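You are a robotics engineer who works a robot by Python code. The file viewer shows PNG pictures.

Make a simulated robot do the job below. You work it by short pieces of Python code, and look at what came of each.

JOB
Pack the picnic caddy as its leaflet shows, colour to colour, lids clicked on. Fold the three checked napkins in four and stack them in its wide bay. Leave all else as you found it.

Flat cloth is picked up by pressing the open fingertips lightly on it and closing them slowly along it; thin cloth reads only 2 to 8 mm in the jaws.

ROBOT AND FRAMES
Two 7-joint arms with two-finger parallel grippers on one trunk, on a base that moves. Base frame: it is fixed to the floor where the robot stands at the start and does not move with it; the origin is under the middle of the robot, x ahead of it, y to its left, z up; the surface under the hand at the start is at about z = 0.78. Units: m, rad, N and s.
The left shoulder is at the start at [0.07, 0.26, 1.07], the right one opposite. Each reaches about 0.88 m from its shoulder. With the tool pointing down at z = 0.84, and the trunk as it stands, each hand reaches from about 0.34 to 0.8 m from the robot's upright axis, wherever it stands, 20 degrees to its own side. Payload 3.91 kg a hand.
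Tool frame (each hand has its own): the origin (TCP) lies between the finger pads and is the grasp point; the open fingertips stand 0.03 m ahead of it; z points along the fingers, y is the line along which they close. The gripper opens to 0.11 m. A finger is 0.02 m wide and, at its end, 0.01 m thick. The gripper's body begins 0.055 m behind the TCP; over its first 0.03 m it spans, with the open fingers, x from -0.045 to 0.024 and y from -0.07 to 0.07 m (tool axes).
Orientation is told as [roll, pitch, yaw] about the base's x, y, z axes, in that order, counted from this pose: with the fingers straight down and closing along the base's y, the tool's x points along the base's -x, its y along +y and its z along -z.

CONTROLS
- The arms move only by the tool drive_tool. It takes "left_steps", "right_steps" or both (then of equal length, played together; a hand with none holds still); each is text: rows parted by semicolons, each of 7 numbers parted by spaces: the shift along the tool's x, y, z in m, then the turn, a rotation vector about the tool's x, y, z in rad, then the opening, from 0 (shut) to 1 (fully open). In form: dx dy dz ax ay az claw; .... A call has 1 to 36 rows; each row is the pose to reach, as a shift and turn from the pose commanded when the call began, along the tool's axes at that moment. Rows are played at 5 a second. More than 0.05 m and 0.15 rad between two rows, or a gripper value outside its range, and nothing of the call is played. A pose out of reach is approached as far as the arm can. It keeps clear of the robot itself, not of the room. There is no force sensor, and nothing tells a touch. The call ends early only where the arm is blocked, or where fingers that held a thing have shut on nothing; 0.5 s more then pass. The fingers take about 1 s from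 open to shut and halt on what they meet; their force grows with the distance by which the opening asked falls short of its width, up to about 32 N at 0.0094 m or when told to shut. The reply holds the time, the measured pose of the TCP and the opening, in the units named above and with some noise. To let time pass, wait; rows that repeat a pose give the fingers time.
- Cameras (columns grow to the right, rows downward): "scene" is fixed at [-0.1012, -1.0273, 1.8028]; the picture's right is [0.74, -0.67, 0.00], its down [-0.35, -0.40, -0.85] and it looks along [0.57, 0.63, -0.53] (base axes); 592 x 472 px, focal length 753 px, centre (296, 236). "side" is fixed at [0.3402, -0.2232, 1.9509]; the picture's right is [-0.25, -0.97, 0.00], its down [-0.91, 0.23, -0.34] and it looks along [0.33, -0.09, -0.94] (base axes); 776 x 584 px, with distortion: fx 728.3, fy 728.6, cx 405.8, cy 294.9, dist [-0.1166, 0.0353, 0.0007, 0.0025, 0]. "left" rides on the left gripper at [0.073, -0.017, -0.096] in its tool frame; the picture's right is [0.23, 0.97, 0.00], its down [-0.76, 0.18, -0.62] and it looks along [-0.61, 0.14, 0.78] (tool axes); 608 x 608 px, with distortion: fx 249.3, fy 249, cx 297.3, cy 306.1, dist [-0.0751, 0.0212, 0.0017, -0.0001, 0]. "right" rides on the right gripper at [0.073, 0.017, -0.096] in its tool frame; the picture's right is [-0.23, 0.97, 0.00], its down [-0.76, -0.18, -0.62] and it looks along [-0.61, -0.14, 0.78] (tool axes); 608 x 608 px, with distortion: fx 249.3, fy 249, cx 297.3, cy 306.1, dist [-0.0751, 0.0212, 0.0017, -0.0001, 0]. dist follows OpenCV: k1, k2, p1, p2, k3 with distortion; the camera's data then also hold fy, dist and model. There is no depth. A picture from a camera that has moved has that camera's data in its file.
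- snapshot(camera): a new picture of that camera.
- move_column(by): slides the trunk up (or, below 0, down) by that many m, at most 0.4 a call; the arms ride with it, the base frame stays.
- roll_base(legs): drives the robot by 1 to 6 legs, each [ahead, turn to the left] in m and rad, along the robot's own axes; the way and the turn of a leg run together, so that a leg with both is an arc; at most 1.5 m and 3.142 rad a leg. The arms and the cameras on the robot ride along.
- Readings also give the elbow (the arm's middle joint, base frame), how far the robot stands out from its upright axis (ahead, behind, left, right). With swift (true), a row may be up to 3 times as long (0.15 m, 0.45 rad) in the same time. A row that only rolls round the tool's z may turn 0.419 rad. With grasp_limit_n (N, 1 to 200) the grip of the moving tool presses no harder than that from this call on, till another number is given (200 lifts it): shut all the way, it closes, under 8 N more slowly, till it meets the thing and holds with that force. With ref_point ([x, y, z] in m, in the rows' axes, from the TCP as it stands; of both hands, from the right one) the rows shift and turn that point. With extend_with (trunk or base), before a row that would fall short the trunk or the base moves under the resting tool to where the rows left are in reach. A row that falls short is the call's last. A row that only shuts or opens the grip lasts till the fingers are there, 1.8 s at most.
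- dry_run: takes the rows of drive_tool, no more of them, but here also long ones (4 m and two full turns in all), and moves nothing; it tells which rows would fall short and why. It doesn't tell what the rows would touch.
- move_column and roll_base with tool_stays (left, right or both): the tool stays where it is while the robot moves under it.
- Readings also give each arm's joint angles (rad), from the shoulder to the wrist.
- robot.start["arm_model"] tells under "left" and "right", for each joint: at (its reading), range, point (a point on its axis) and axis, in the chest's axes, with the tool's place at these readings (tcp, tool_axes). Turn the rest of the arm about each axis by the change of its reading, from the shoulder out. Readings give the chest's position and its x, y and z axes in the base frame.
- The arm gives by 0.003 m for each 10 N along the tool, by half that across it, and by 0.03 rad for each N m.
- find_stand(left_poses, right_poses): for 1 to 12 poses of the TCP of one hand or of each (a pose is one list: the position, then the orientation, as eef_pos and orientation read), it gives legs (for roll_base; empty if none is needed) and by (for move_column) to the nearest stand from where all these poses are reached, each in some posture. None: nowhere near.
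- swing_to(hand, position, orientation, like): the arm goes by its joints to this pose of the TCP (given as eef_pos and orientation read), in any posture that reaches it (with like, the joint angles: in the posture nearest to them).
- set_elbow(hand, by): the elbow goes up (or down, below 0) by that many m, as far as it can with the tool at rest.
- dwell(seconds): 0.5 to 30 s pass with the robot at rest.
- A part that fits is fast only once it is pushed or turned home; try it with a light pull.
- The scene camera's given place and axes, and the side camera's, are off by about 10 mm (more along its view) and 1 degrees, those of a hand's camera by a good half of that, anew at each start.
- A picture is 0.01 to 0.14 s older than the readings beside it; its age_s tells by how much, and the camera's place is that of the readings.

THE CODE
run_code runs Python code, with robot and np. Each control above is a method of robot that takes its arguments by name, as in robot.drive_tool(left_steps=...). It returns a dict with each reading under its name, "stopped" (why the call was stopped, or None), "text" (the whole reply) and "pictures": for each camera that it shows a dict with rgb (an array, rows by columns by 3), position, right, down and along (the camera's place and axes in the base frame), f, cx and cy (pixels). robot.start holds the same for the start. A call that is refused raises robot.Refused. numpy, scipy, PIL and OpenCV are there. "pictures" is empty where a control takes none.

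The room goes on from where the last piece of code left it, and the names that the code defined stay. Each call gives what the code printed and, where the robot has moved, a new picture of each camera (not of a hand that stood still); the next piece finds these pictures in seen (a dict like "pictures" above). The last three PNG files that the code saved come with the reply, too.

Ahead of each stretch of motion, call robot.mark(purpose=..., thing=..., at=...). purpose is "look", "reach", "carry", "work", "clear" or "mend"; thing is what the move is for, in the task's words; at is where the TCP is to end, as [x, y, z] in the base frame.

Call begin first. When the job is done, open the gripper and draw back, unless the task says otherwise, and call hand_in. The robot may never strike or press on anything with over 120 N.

Request:
begin()

```text
The code runs in /workdir/runs/start0.
clock: 0.0
left_eef_pos: [0.387, 0.0056, 1.0082]
left_orientation: [0.0, 0.0, 0.002]
left_finger_gap: 0.11
left_joint angles: [2.611, -0.051, -2.155, 1.995, -0.555, 0.714, -2.599]
left_elbow: [0.276, 0.215, 1.386]
right_eef_pos: [0.4219, -0.4722, 1.0345]
right_orientation: [0.0, 0.0, 0.0]
right_finger_gap: 0.11
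right_joint angles: [-0.271, 2.389, 0.279, 1.902, -1.169, 0.696, 2.285]
right_elbow: [0.174, -0.512, 1.334]
trunk travel left (down, up): [-0.58, 0.36]
robot x, y, heading: [0.0002, 0.0021, 0.006]
stands out: [0.48, 0.28, 0.32, 0.59]
chest position: [0.0001, -0.0001, 1.0698]
chest axes: [[1.0, 0.0, -0.0001], [0.0, 1.0, 0.0002], [0.0001, -0.0002, 1.0]]
at 0 s; pictures: scene, right, left, side
```

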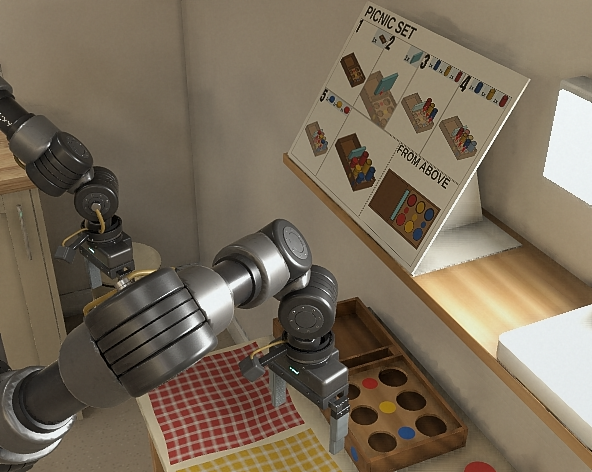

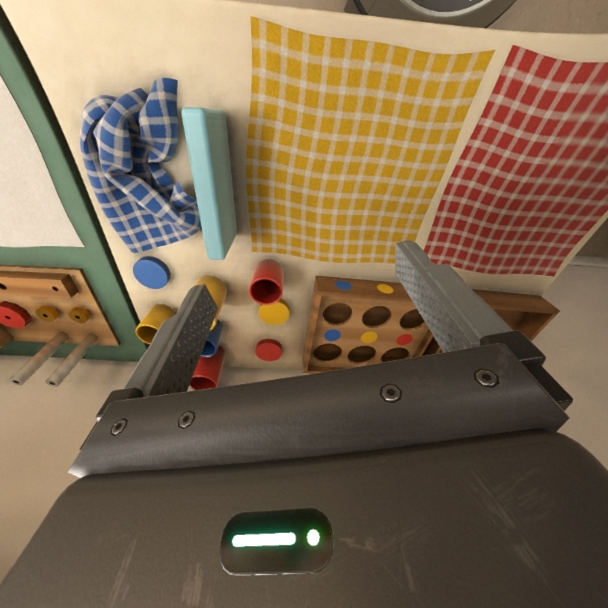

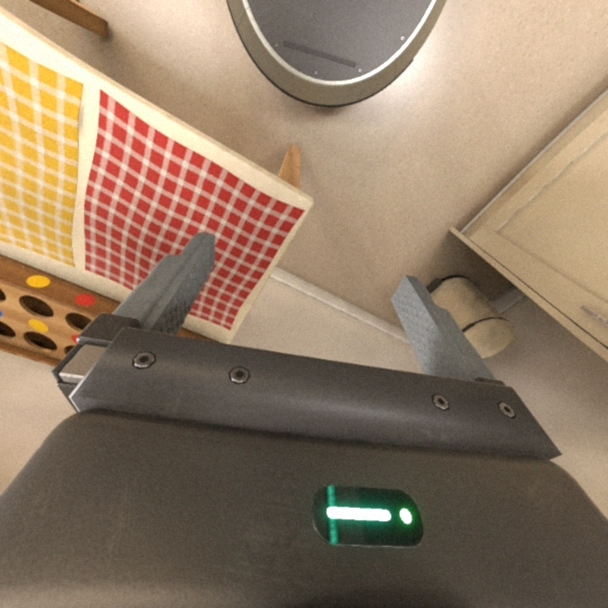

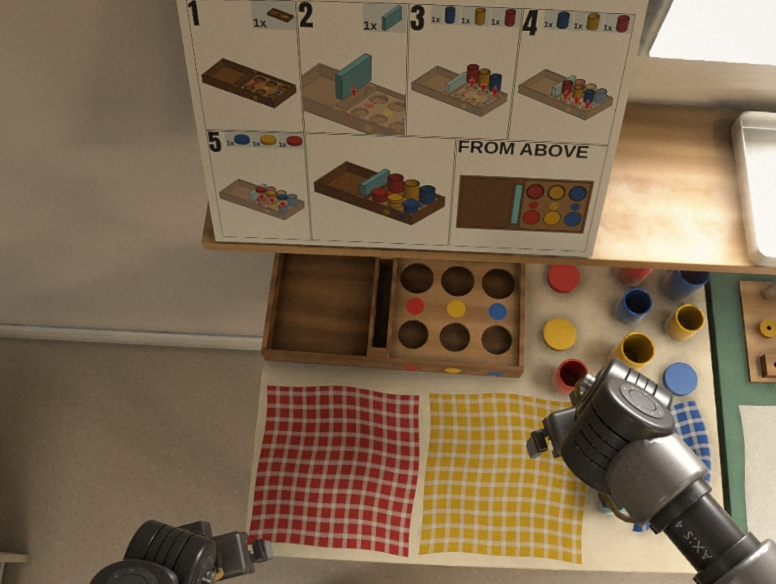

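```python
from PIL import Image
import cv2, os
s=robot.start
print(s.keys())
for k,v in s['pictures'].items():
    print(k,{a:(b if a!='rgb' else b.shape) for a,b in v.items()})
print(s['arm_model'])
print(s['text'])
def crop(img,box,sc,name):
    im=Image.fromarray(img).crop(box); im=im.resize((int(im.width*sc),int(im.height*sc)),Image.LANCZOS); im.save(name)
P=s['pictures']
crop(P['side']['rgb'],(170,0,650,265),3,'a.png')
crop(P['side']['rgb'],(230,240,776,584),2.6,'b.png')
crop(P['right']['rgb'],(0,0,608,400),2.4,'c.png')
```

```text
dict_keys(['stopped', 'text', 'clock', 'left_eef_pos', 'left_orientation', 'left_finger_gap', 'left_joint angles', 'left_elbow', 'right_eef_pos', 'right_orientation', 'right_finger_gap', 'right_joint angles', 'right_elbow', 'trunk travel left (down, up)', 'robot x, y, heading', 'stands out', 'chest position', 'chest axes', 'pictures', 'arm_model'])
scene {'position': array([-0.1012, -1.0273,  1.8028]), 'right': array([ 0.745 , -0.6671,  0.    ]), 'down': array([-0.3539, -0.3952, -0.8477]), 'along': array([ 0.5655,  0.6315, -0.5305]), 'f': 753.3, 'cx': 296.0, 'cy': 236.0, 'age_s': 0.1, 'rgb': (472, 592, 3)}
right {'position': array([ 0.3504, -0.4547,  1.1297]), 'right': array([ 2.271e-01,  9.739e-01, -5.000e-04]), 'down': array([ 0.7616, -0.1774,  0.6233]), 'along': array([ 0.6069, -0.1419, -0.782 ]), 'f': 249.3, 'cx': 297.3, 'cy': 306.1, 'fy': 249.0, 'dist': array([-0.0751,  0.0212,  0.0017, -0.0001,  0.    ]), 'model': 'radial', 'age_s': 0.1, 'rgb': (608, 608, 3)}
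left {'position': array([ 0.3139, -0.0107,  1.1044]), 'right': array([-2.289e-01,  9.735e-01, -3.000e-04]), 'down': array([0.7614, 0.1792, 0.623 ]), 'along': array([ 0.6065,  0.1423, -0.7822]), 'f': 249.3, 'cx': 297.3, 'cy': 306.1, 'fy': 249.0, 'dist': array([-0.0751,  0.0212,  0.0017, -0.0001,  0.    ]), 'model': 'radial', 'age_s': 0.1, 'rgb': (608, 608, 3)}
side {'position': array([ 0.3402, -0.2232,  1.9509]), 'right': array([-0.2485, -0.9686,  0.    ]), 'down': array([-0.9101,  0.2335, -0.3424]), 'along': array([ 0.3317, -0.0851, -0.9396]), 'f': 728.3, 'cx': 405.8, 'cy': 294.9, 'fy': 728.6, 'dist': array([-0.1166,  0.0353,  0.0007,  0.0025,  0.    ]), 'model': 'radial', 'age_s': 0.108, 'rgb': (584, 776, 3)}
{'left': {'at': [2.61014, -0.05044, -2.15548, 1.99578, -0.55501, 0.71314, -2.59949], 'range': [[-1.15192, 2.96706], [-0.40143, 2.56563], [-2.56563, 2.56563], [0.03491, 2.51327], [-1.46608, 1.46608], [-2.00713, 2.00713], [-3.00197, 3.00197]], 'point': [[0.0699, 0.188, 0.0], [0.0699, 0.2604, 0.0], [0.1273, 0.2547, 0.0978], [0.2754, 0.2156, 0.3161], [0.3432, 0.0322, 0.1872], [0.3867, 0.0061, 0.1286], [0.3867, 0.0061, 0.0736]], 'axis': [[0.0, -1.0, 0.0002], [-0.8621, 0.0001, 0.5067], [-0.506, 0.0502, -0.8611], [0.733, 0.5511, -0.3987], [-0.6484, 0.3891, -0.6543], [0.5146, 0.8574, -0.0001], [-0.0001, 0.0002, 1.0]], 'slides': [False, False, False, False, False, False, False], 'tcp': [0.3868, 0.006, -0.0614], 'tool_axes': [[-1.0, -0.0015, -0.0001], [-0.0015, 1.0, -0.0002], [0.0001, -0.0002, -1.0]]}, 'right': {'at': [-0.27, 2.39005, 0.27943, 1.90258, -1.16867, 0.69621, 2.28516], 'range': [[-1.15192, 2.96706], [-0.40143, 2.56563], [-2.56563, 2.56563], [0.03491, 2.51327], [-1.46608, 1.46608], [-2.00713, 2.00713], [-3.00197, 3.00197]], 'point': [[0.0699, -0.1876, 0.0001], [0.0699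, -0.2599, 0.0001], [0.092, -0.3374, 0.0801], [0.1739, -0.5119, 0.2644], [0.389, -0.4341, 0.2146], [0.4216, -0.4717, 0.1551], [0.4216, -0.4717, 0.1001]], 'axis': [[0.0, -1.0, 0.0002], [-0.9638, 0.0001, 0.2667], [0.1949, -0.6825, 0.7044], [-0.0909, 0.7025, 0.7059], [0.5024, -0.5796, 0.6416], [0.7557, 0.6549, -0.0001], [0.0002, -0.0003, -1.0]], 'slides': [False, False, False, False, False, False, False], 'tcp': [0.4216, -0.4717, -0.0349], 'tool_axes': [[-1.0, 0.0003, -0.0002], [0.0003, 1.0, -0.0003], [0.0002, -0.0003, -1.0]]}}
clock: 0.0
left_eef_pos: [0.387, 0.0056, 1.0082]
left_orientation: [0.0, 0.0, 0.002]
left_finger_gap: 0.11
left_joint angles: [2.611, -0.051, -2.155, 1.995, -0.555, 0.714, -2.599]
left_elbow: [0.276, 0.215, 1.386]
right_eef_pos: [0.4219, -0.4722, 1.0345]
right_orientation: [0.0, 0.0, 0.0]
right_finger_gap: 0.11
right_joint angles: [-0.271, 2.389, 0.279, 1.902, -1.169, 0.696, 2.285]
right_elbow: [0.174, -0.512, 1.334]
trunk travel left (down, up): [-0.58, 0.36]
robot x, y, heading: [0.0002, 0.0021, 0.006]
stands out: [0.48, 0.28, 0.32, 0.59]
chest position: [0.0001, -0.0001, 1.0698]
chest axes: [[1.0, 0.0, -0.0001], [0.0, 1.0, 0.0002], [0.0001, -0.0002, 1.0]]
at 0 s; pictures: a.png, b.png, c.png
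```

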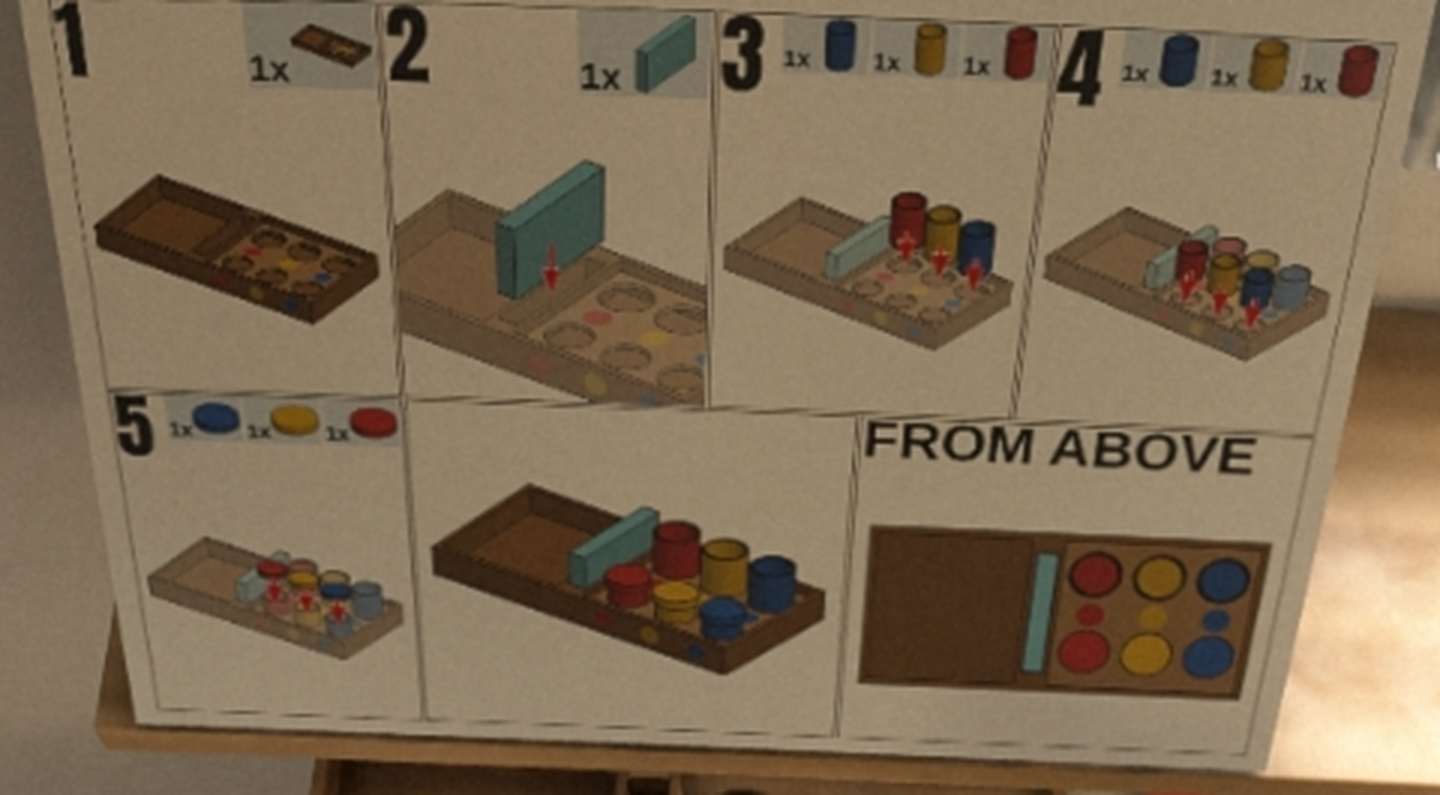

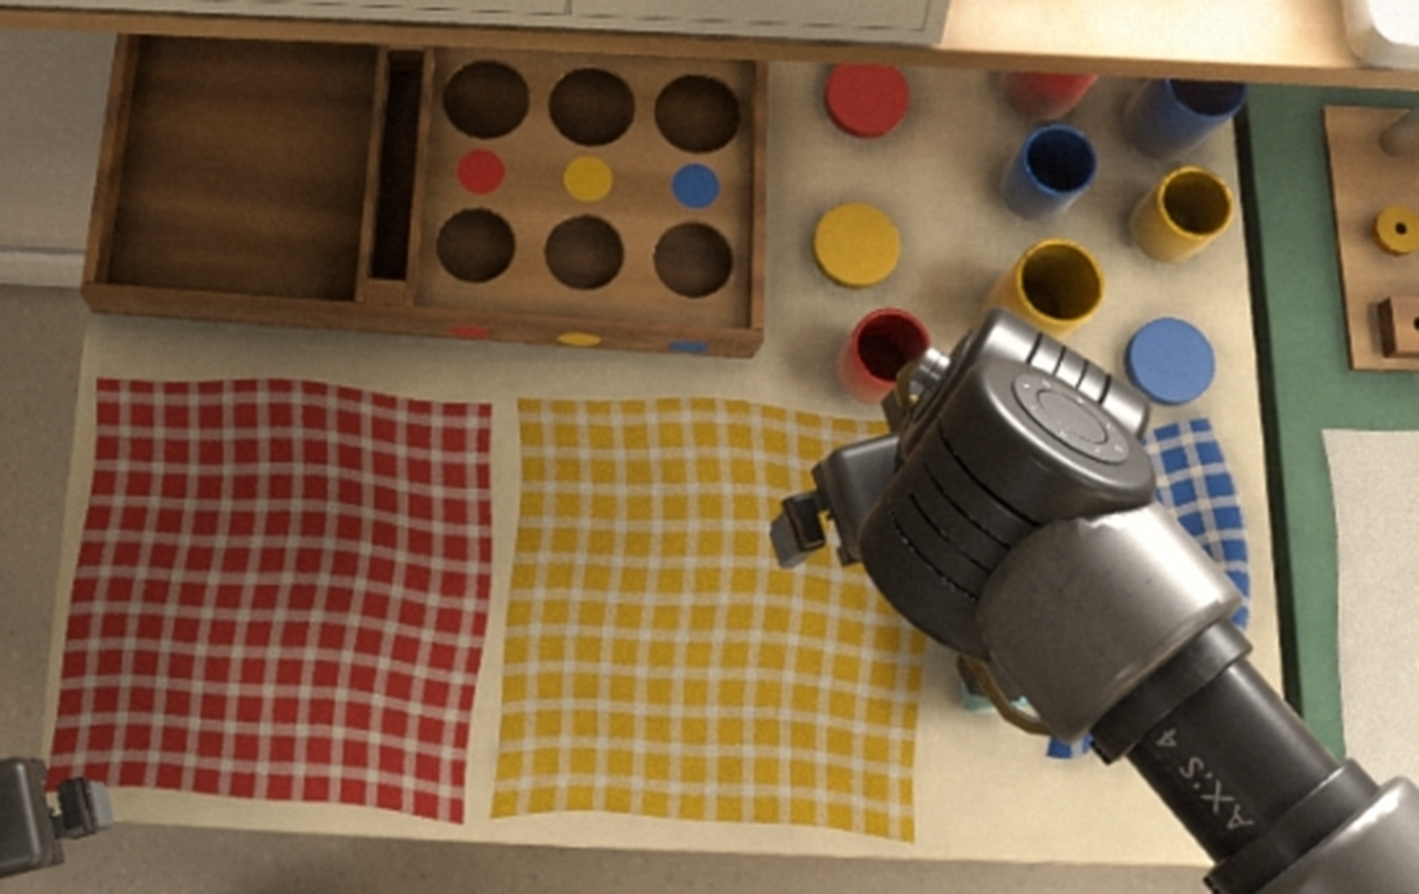

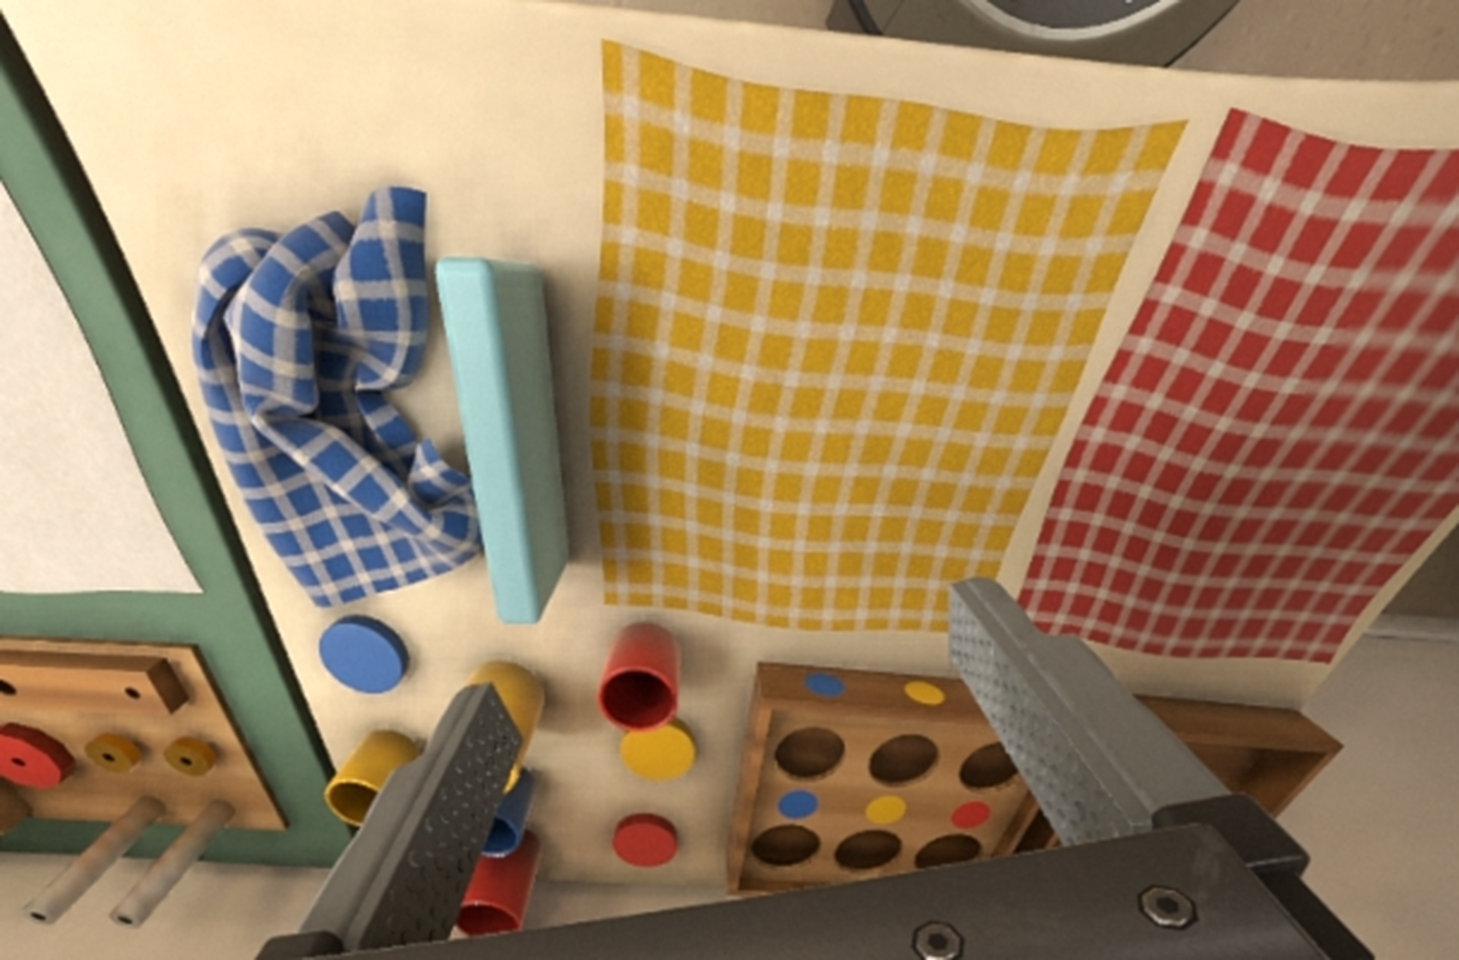

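```python
from scipy.spatial.transform import Rotation as Rot
np.set_printoptions(precision=4,suppress=True,linewidth=160)
def Kd(c):
    K=np.array([[c['f'],0,c['cx']],[0,c.get('fy',c['f']),c['cy']],[0,0,1.]])
    return K,np.array(c.get('dist',np.zeros(5)),float)
def Rc(c):
    M=np.array([c['right'],c['down'],c['along']],float).T
    U,S,Vt=np.linalg.svd(M); return U@Vt
def ray(c,uv):
    K,d=Kd(c)
    p=cv2.undistortPointsIter(np.array(uv,float).reshape(-1,1,2),K,d,None,None,(cv2.TERM_CRITERIA_COUNT|cv2.TERM_CRITERIA_EPS,100,1e-10)).reshape(-1,2)
    v=np.c_[p,np.ones(len(p))]@Rc(c).T
    return v/np.linalg.norm(v,axis=1)[:,None]
def onz(c,uv,z):
    v=ray(c,uv); o=np.array(c['position'])
    r=o+v*((z-o[2])/v[:,2])[:,None]
    return r[0] if np.ndim(uv)==1 else r
def proj(c,X):
    K,d=Kd(c); X=np.array(X,float); Y=(X.reshape(-1,3)-c['position'])@Rc(c)
    r=cv2.projectPoints(Y,np.zeros(3),np.zeros(3),K,d)[0].reshape(-1,2)
    return r[0] if X.ndim==1 else r
def tri(*obs):
    A=np.zeros((3,3));b=np.zeros(3)
    L=[]
    for c,uv in obs:
        v=ray(c,uv)[0];o=np.array(c['position']);M=np.eye(3)-np.outer(v,v);A+=M;b+=M@o;L.append((M,o))
    X=np.linalg.solve(A,b)
    return X,[round(float(np.linalg.norm(M@(X-o))),4) for M,o in L]
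def zoom(img,box,sc,name,step=20):
    from PIL import ImageDraw
    im=Image.fromarray(img).crop(box); im=im.resize((int(im.width*sc),int(im.height*sc)),Image.BICUBIC)
    d=ImageDraw.Draw(im)
    for x in range((box[0]//step+1)*step,box[2],step):
        X=(x+.5-box[0])*sc; d.line([(X,0),(X,8)],fill=(0,255,0)); d.text((X+2,8),str(x),fill=(0,255,0))
    for y in range((box[1]//step+1)*step,box[3],step):
        Y=(y+.5-box[1])*sc; d.line([(0,Y),(8,Y)],fill=(0,255,0)); d.text((10,Y-5),str(y),fill=(0,255,0))
    im.save(name)
S0=P
def sb(x,y): return (230+x/2.6-.5,240+y/2.6-.5)
def rc(x,y): return (x/2.4-.5,y/2.4-.5)
print('yellow near right',tri((P['side'],sb(914,841)),(P['right'],rc(602,39))))
print('yellow near left',tri((P['side'],sb(492,817)),(P['right'],rc(1188,121))))
print('red near right',tri((P['side'],sb(464,823)),(P['right'],rc(1231,108)),(P['left'],(100,90))))
print('red far left',tri((P['side'],sb(97,378)),(P['right'],rc(1331,662)),(P['left'],(231,330))))
print('blue dot',tri((P['side'],sb(696,186)),(P['right'],rc(797,804)),(P['scene'],(406.5,433))))
print('yellow dot',tri((P['side'],sb(588,178)),(P['right'],rc(885,809)),(P['scene'],(387,407.5)),(P['left'],(38,326))))
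print('red dot',tri((P['side'],sb(481,172)),(P['right'],rc(970,815)),(P['scene'],(370,383.5))))
print('red lid',tri((P['side'],sb(867,97)),(P['right'],rc(645,842))))
print('yellow lid',tri((P['side'],sb(857,241)),(P['right'],rc(658,751))))
print('blue lid',tri((P['side'],sb(1172,359)),(P['right'],rc(361,656))))
print('red pot top',tri((P['side'],sb(891,345)),(P['right'],rc(638,699))))
print('shelf corner',tri((P['side'],(202.5,240)),(P['scene'],(284,154))))
zoom(P['scene']['rgb'],(260,0,592,300),4,'a.png')
zoom(P['scene']['rgb'],(120,260,592,472),3,'b.png')
zoom(P['left']['rgb'],(0,0,330,400),3,'c.png')
```

```text
yellow near right (array([ 0.2625, -0.4803,  0.7823]), [0.0002, 0.0002])
yellow near left (array([ 0.3396, -0.2432,  0.7767]), [0.0, 0.0])
red near right (array([ 0.3387, -0.2232,  0.7675]), [0.0035, 0.0022, 0.0032])
red far left (array([ 0.6616, -0.0616,  0.7682]), [0.0048, 0.003, 0.0042])
blue dot (array([ 0.6711, -0.4641,  0.8144]), [0.0053, 0.003, 0.0069])
yellow dot (array([ 0.6988, -0.397 ,  0.8036]), [0.0056, 0.0062, 0.0087, 0.0046])
red dot (array([ 0.7157, -0.335 ,  0.812 ]), [0.0044, 0.0038, 0.007])
red lid (array([ 0.7159, -0.6003,  0.7871]), [0.0011, 0.0011])
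yellow lid (array([ 0.6237, -0.5623,  0.7834]), [0.0003, 0.0003])
blue lid (array([ 0.4958, -0.7344,  0.7859]), [0.0016, 0.0016])
red pot top (array([ 0.544 , -0.5479,  0.8304]), [0.0002, 0.0002])
shelf corner (array([ 0.724, -0.08 ,  1.197]), [0.0053, 0.0053])
at 0 s; pictures: a.png, b.png, c.png
```

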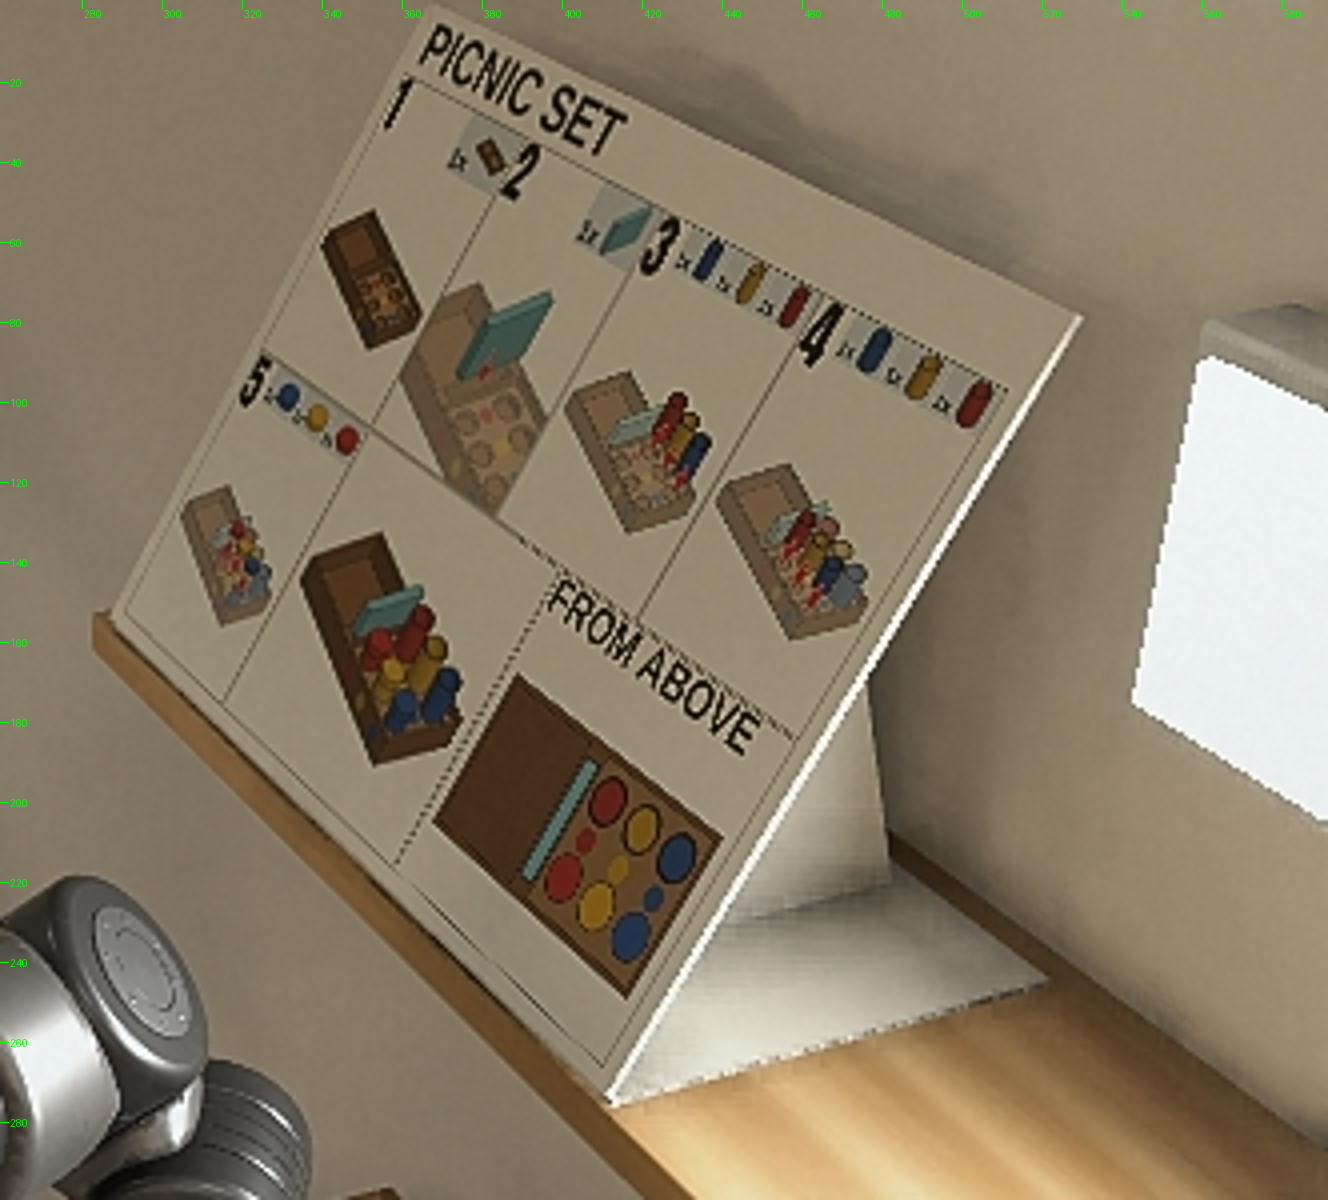

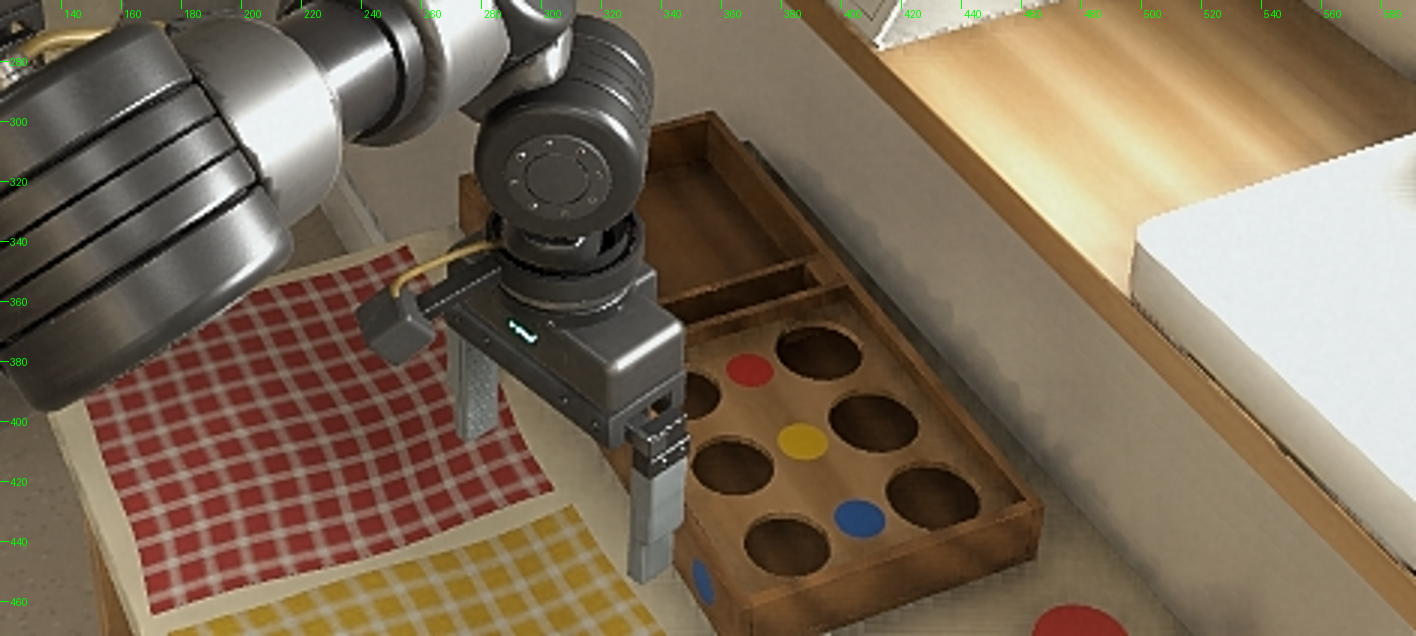

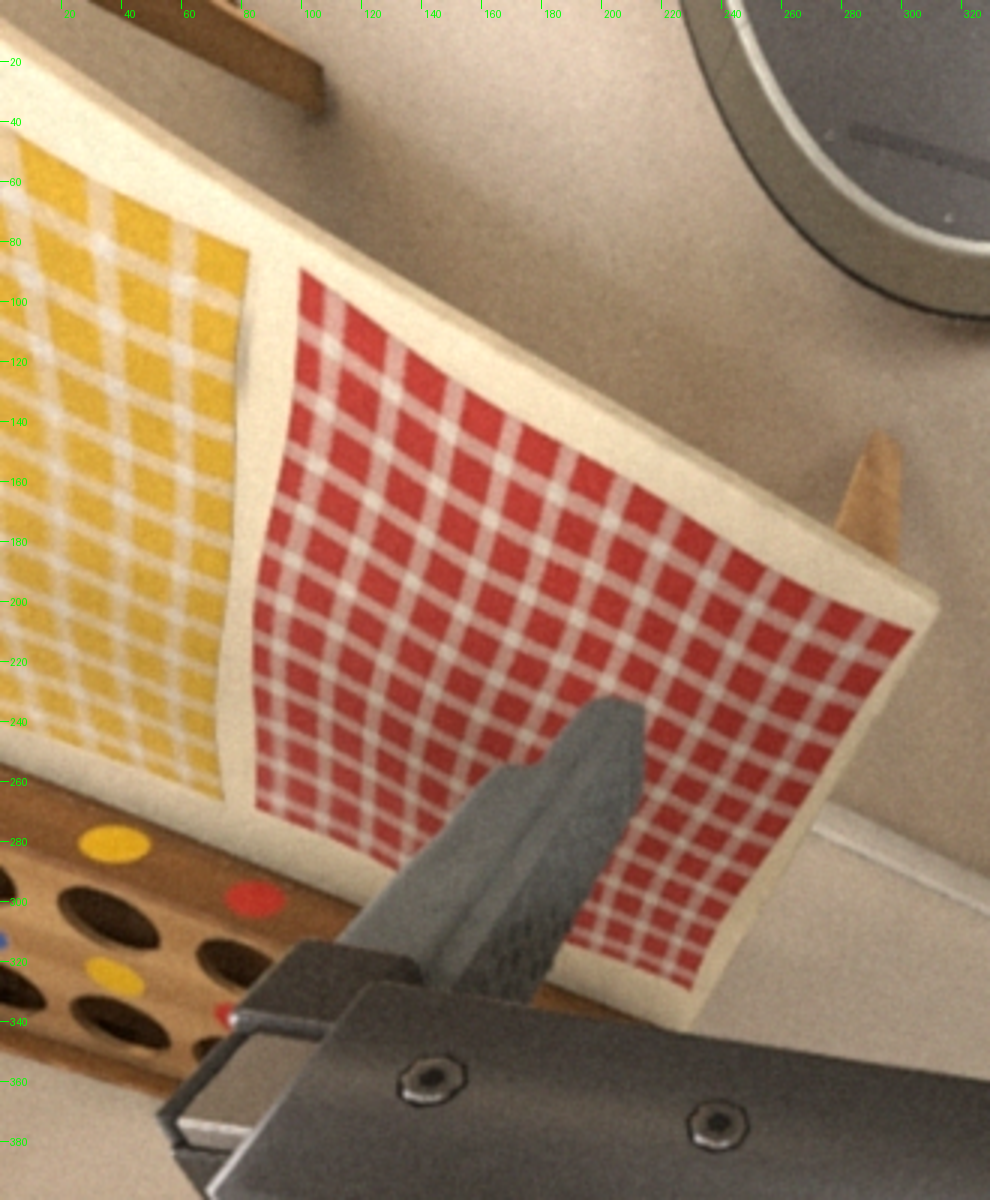

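```python
def avg_snap(cam,n=4):
    ims=[];c=None
    for i in range(n):
        r=robot.snapshot(camera=cam); c=r['pictures'][cam]; ims.append(c['rgb'].astype(float))
    c=dict(c); c['rgb']=np.clip(np.mean(ims,0)+.5,0,255).astype(np.uint8); c['reading']={k:v for k,v in r.items() if k not in('pictures','text')}
    return c
A0={k:avg_snap(k) for k in ['side','right','left','scene']}
for k in A0: print(k,A0[k]['position'],A0[k]['along'],A0[k]['reading']['clock'],A0[k]['reading']['right_eef_pos'],A0[k]['reading']['right_orientation'])
print('legs',onz(P['left'],(107,35),0),onz(P['left'],(293,143),0))
for z in (0.0,0.15,0.3): print('base',z,onz(P['left'],[(228,0),(250,60),(290,97),(330,106),(380,92),(420,50),(446,0)],z))
zoom(A0['side']['rgb'],(520,250,740,430),6,'a.png',10)
zoom(A0['right']['rgb'],(110,240,320,410),6,'b.png',10)
zoom(A0['side']['rgb'],(250,240,540,400),5,'c.png',10)
```

```text
Traceback (most recent call last):
  File "code3", line 9, in <module>
    for k in A0: print(k,A0[k]['position'],A0[k]['along'],A0[k]['reading']['clock'],A0[k]['reading']['right_eef_pos'],A0[k]['reading']['right_orientation'])
                                                          ~~~~~~~~~~~~~~~~^^^^^^^^^
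KeyError: 'clock'
at 0 s; pictures: none, as the robot has not moved
```

```python
for k in A0: print(k,A0[k]['position'],A0[k]['along'],A0[k]['reading'])
print('legs',onz(P['left'],(107,35),0),onz(P['left'],(293,143),0))
for z in (0.0,0.15,0.3): print('base',z,onz(P['left'],[(228,0),(250,60),(290,97),(330,106),(380,92),(420,50),(446,0)],z))
zoom(A0['side']['rgb'],(520,250,740,430),6,'a.png',10)
zoom(A0['right']['rgb'],(110,240,320,410),6,'b.png',10)
zoom(A0['side']['rgb'],(250,240,540,400),5,'c.png',10)
```

```text
side [ 0.3402 -0.2232  1.9509] [ 0.3317 -0.0851 -0.9396] {'stopped': None, 'taken': ''}
right [ 0.3504 -0.4547  1.1297] [ 0.6069 -0.1419 -0.782 ] {'stopped': None, 'taken': ''}
left [ 0.3139 -0.0107  1.1044] [ 0.6065  0.1423 -0.7822] {'stopped': None, 'taken': ''}
scene [-0.1012 -1.0273  1.8028] [ 0.5655  0.6315 -0.5305] {'stopped': None, 'taken': ''}
legs [ 0.2417 -0.6426  0.    ] [ 0.4006 -0.0074  0.    ]
base 0.0 [[ 0.0839 -0.276   0.    ]
 [ 0.198  -0.1976  0.    ]
 [ 0.2644 -0.0488  0.    ]
 [ 0.2568  0.0949  0.    ]
 [ 0.1762  0.2517  0.    ]
 [ 0.0456  0.3333  0.    ]
 [-0.0623  0.3526  0.    ]]
base 0.15 [[ 0.1151 -0.24    0.15  ]
 [ 0.2137 -0.1722  0.15  ]
 [ 0.2711 -0.0436  0.15  ]
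 [ 0.2645  0.0805  0.15  ]
 [ 0.1949  0.2161  0.15  ]
 [ 0.0821  0.2866  0.15  ]
 [-0.0112  0.3032  0.15  ]]
base 0.3 [[ 0.1464 -0.2039  0.3   ]
 [ 0.2295 -0.1468  0.3   ]
 [ 0.2779 -0.0385  0.3   ]
 [ 0.2723  0.0662  0.3   ]
 [ 0.2136  0.1804  0.3   ]
 [ 0.1185  0.2399  0.3   ]
 [ 0.0399  0.2539  0.3   ]]
at 0 s; pictures: a.png, b.png, c.png
```

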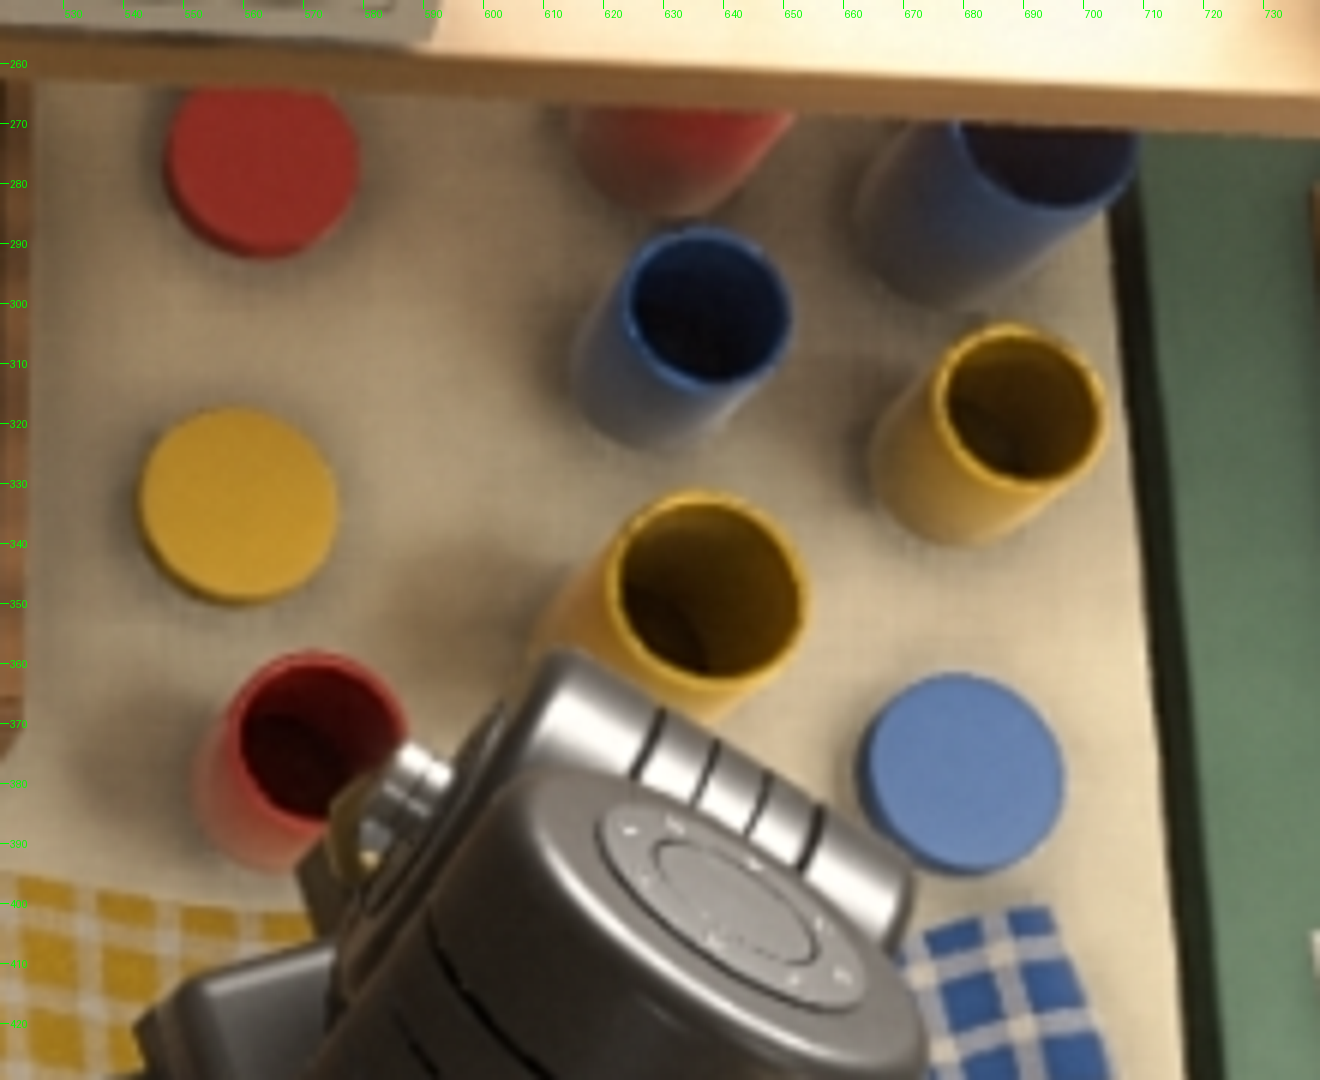

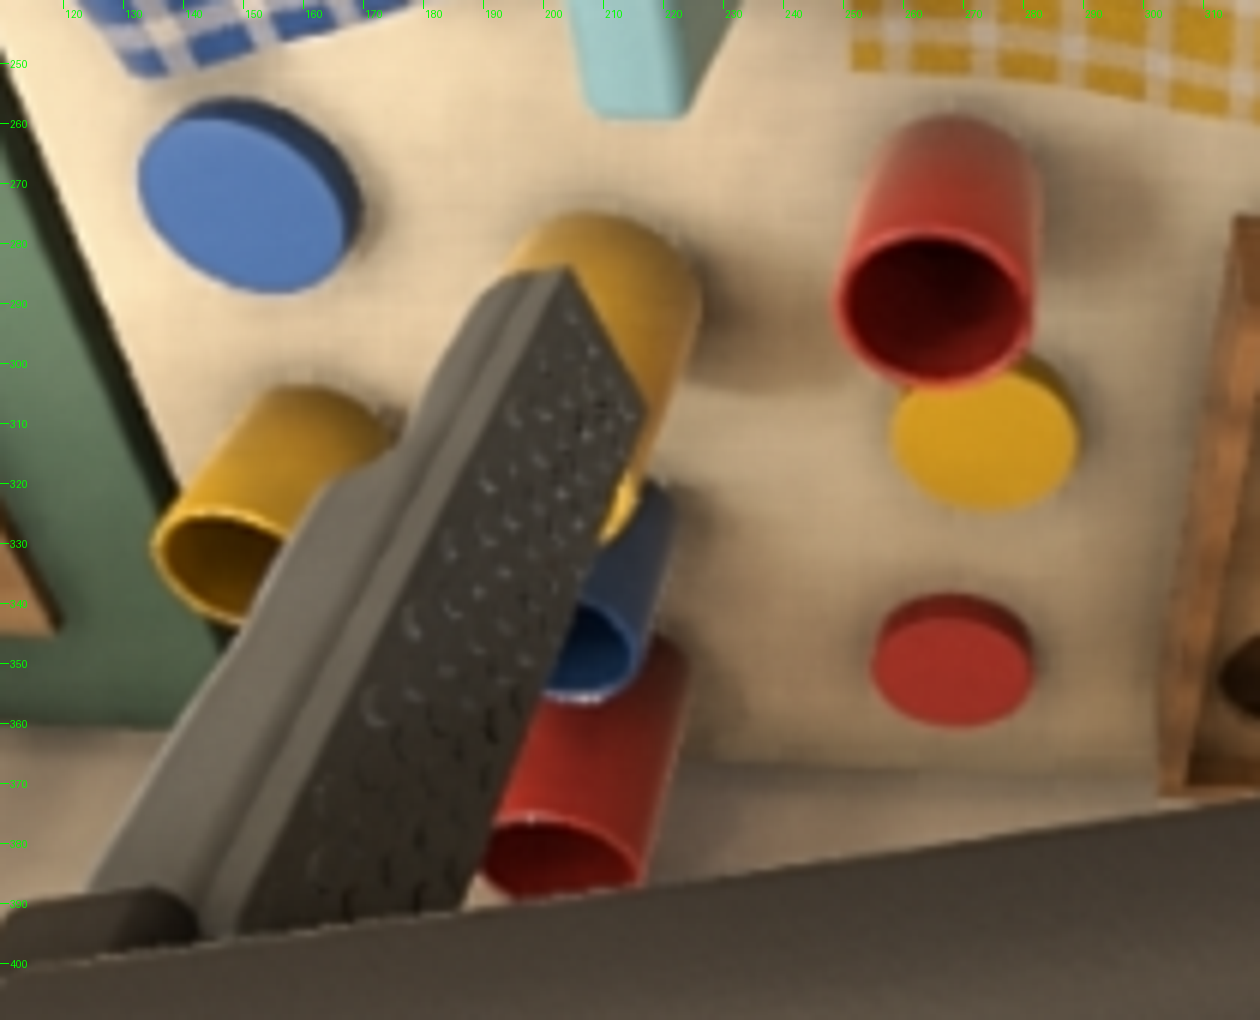

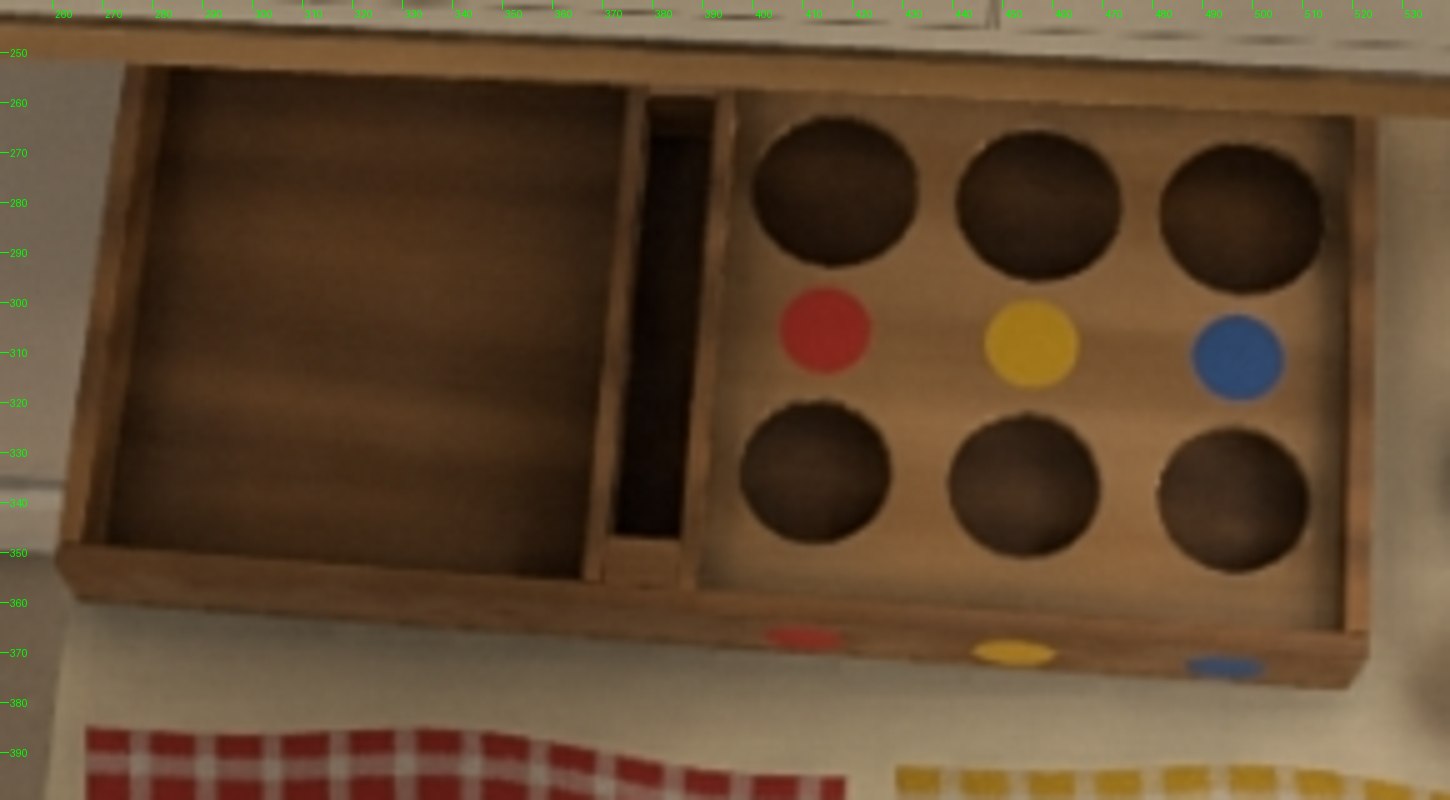

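```python
from scipy.optimize import least_squares
from scipy import ndimage as ndi
def blob(c,uv,r=16,th=0.5):
    img=c['rgb'].astype(float); x,y=int(round(uv[0])),int(round(uv[1]))
    x0,y0=max(x-r,0),max(y-r,0)
    w=img[y0:y+r+1,x0:x+r+1]; col=img[y-1:y+2,x-1:x+2].mean((0,1))
    d=np.linalg.norm(w-col,axis=2)
    from scipy.ndimage import label
    t=np.percentile(d,65)*th
    m,n=label(d<t); m=m==m[y-y0,x-x0]; m=ndi.binary_fill_holes(m)
    cy,cx=ndi.center_of_mass(m); return (round(x0+cx,2),round(y0+cy,2)),int(m.sum())
obs={
'dotR':dict(side=(414.5,305.3),right=(403.8,339),scene=(369.5,383.2)),
'dotY':dict(side=(455.7,308.1),right=(368.3,336.6),scene=(387,406.8),left=(37.6,325.3)),
'dotB':dict(side=(497.1,310.9),right=(331.6,334.6),scene=(406,432.5)),
'fY':dict(side=(452.3,370),right=(384.6,288.3),left=(37.6,280.8)),
'fB':dict(side=(494.5,372.8),right=(343,285),scene=(354,453.5)),
'fR':dict(side=(410.3,367),left=(84.5,299.2)),
}
for k,o in obs.items():
    for cam in o:
        b,n=blob(A0[cam],o[cam],14); print(k,cam,o[cam],b,n)
        if np.hypot(*(np.array(b)-o[cam]))<1.3:o[cam]=b
zoom(A0['right']['rgb'],(230,0,608,300),4,'a.png',10)
zoom(A0['side']['rgb'],(240,370,620,584),4,'b.png',10)
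zoom(A0['right']['rgb'],(60,60,260,280),6,'c.png',10)
```

```text
dotR side (414.5, 305.3) (np.float64(414.51), np.float64(305.6)) 243
dotR right (403.8, 339) (np.float64(404.05), np.float64(339.09)) 141
dotR scene (369.5, 383.2) (np.float64(369.46), np.float64(383.04)) 138
dotY side (455.7, 308.1) (np.float64(455.77), np.float64(308.28)) 243
dotY right (368.3, 336.6) (np.float64(368.54), np.float64(336.97)) 147
dotY scene (387, 406.8) (np.float64(387.15), np.float64(406.71)) 157
dotY left (37.6, 325.3) (np.float64(37.72), np.float64(325.15)) 191
dotB side (497.1, 310.9) (np.float64(497.25), np.float64(311.12)) 242
dotB right (331.6, 334.6) (np.float64(331.92), np.float64(334.75)) 151
dotB scene (406, 432.5) (np.float64(406.17), np.float64(432.52)) 166
fY side (452.3, 370) (np.float64(452.56), np.float64(370.07)) 54
fY right (384.6, 288.3) (np.float64(384.59), np.float64(288.22)) 103
fY left (37.6, 280.8) (np.float64(37.66), np.float64(281.01)) 215
fB side (494.5, 372.8) (np.float64(494.69), np.float64(373.01)) 72
fB right (343, 285) (np.float64(343.21), np.float64(284.97)) 117
fB scene (354, 453.5) (np.float64(353.86), np.float64(453.58)) 66
fR side (410.3, 367) (np.float64(410.56), np.float64(366.85)) 95
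fR left (84.5, 299.2) (np.float64(84.36), np.float64(299.34)) 184
at 0 s; pictures: a.png, b.png, c.png
```

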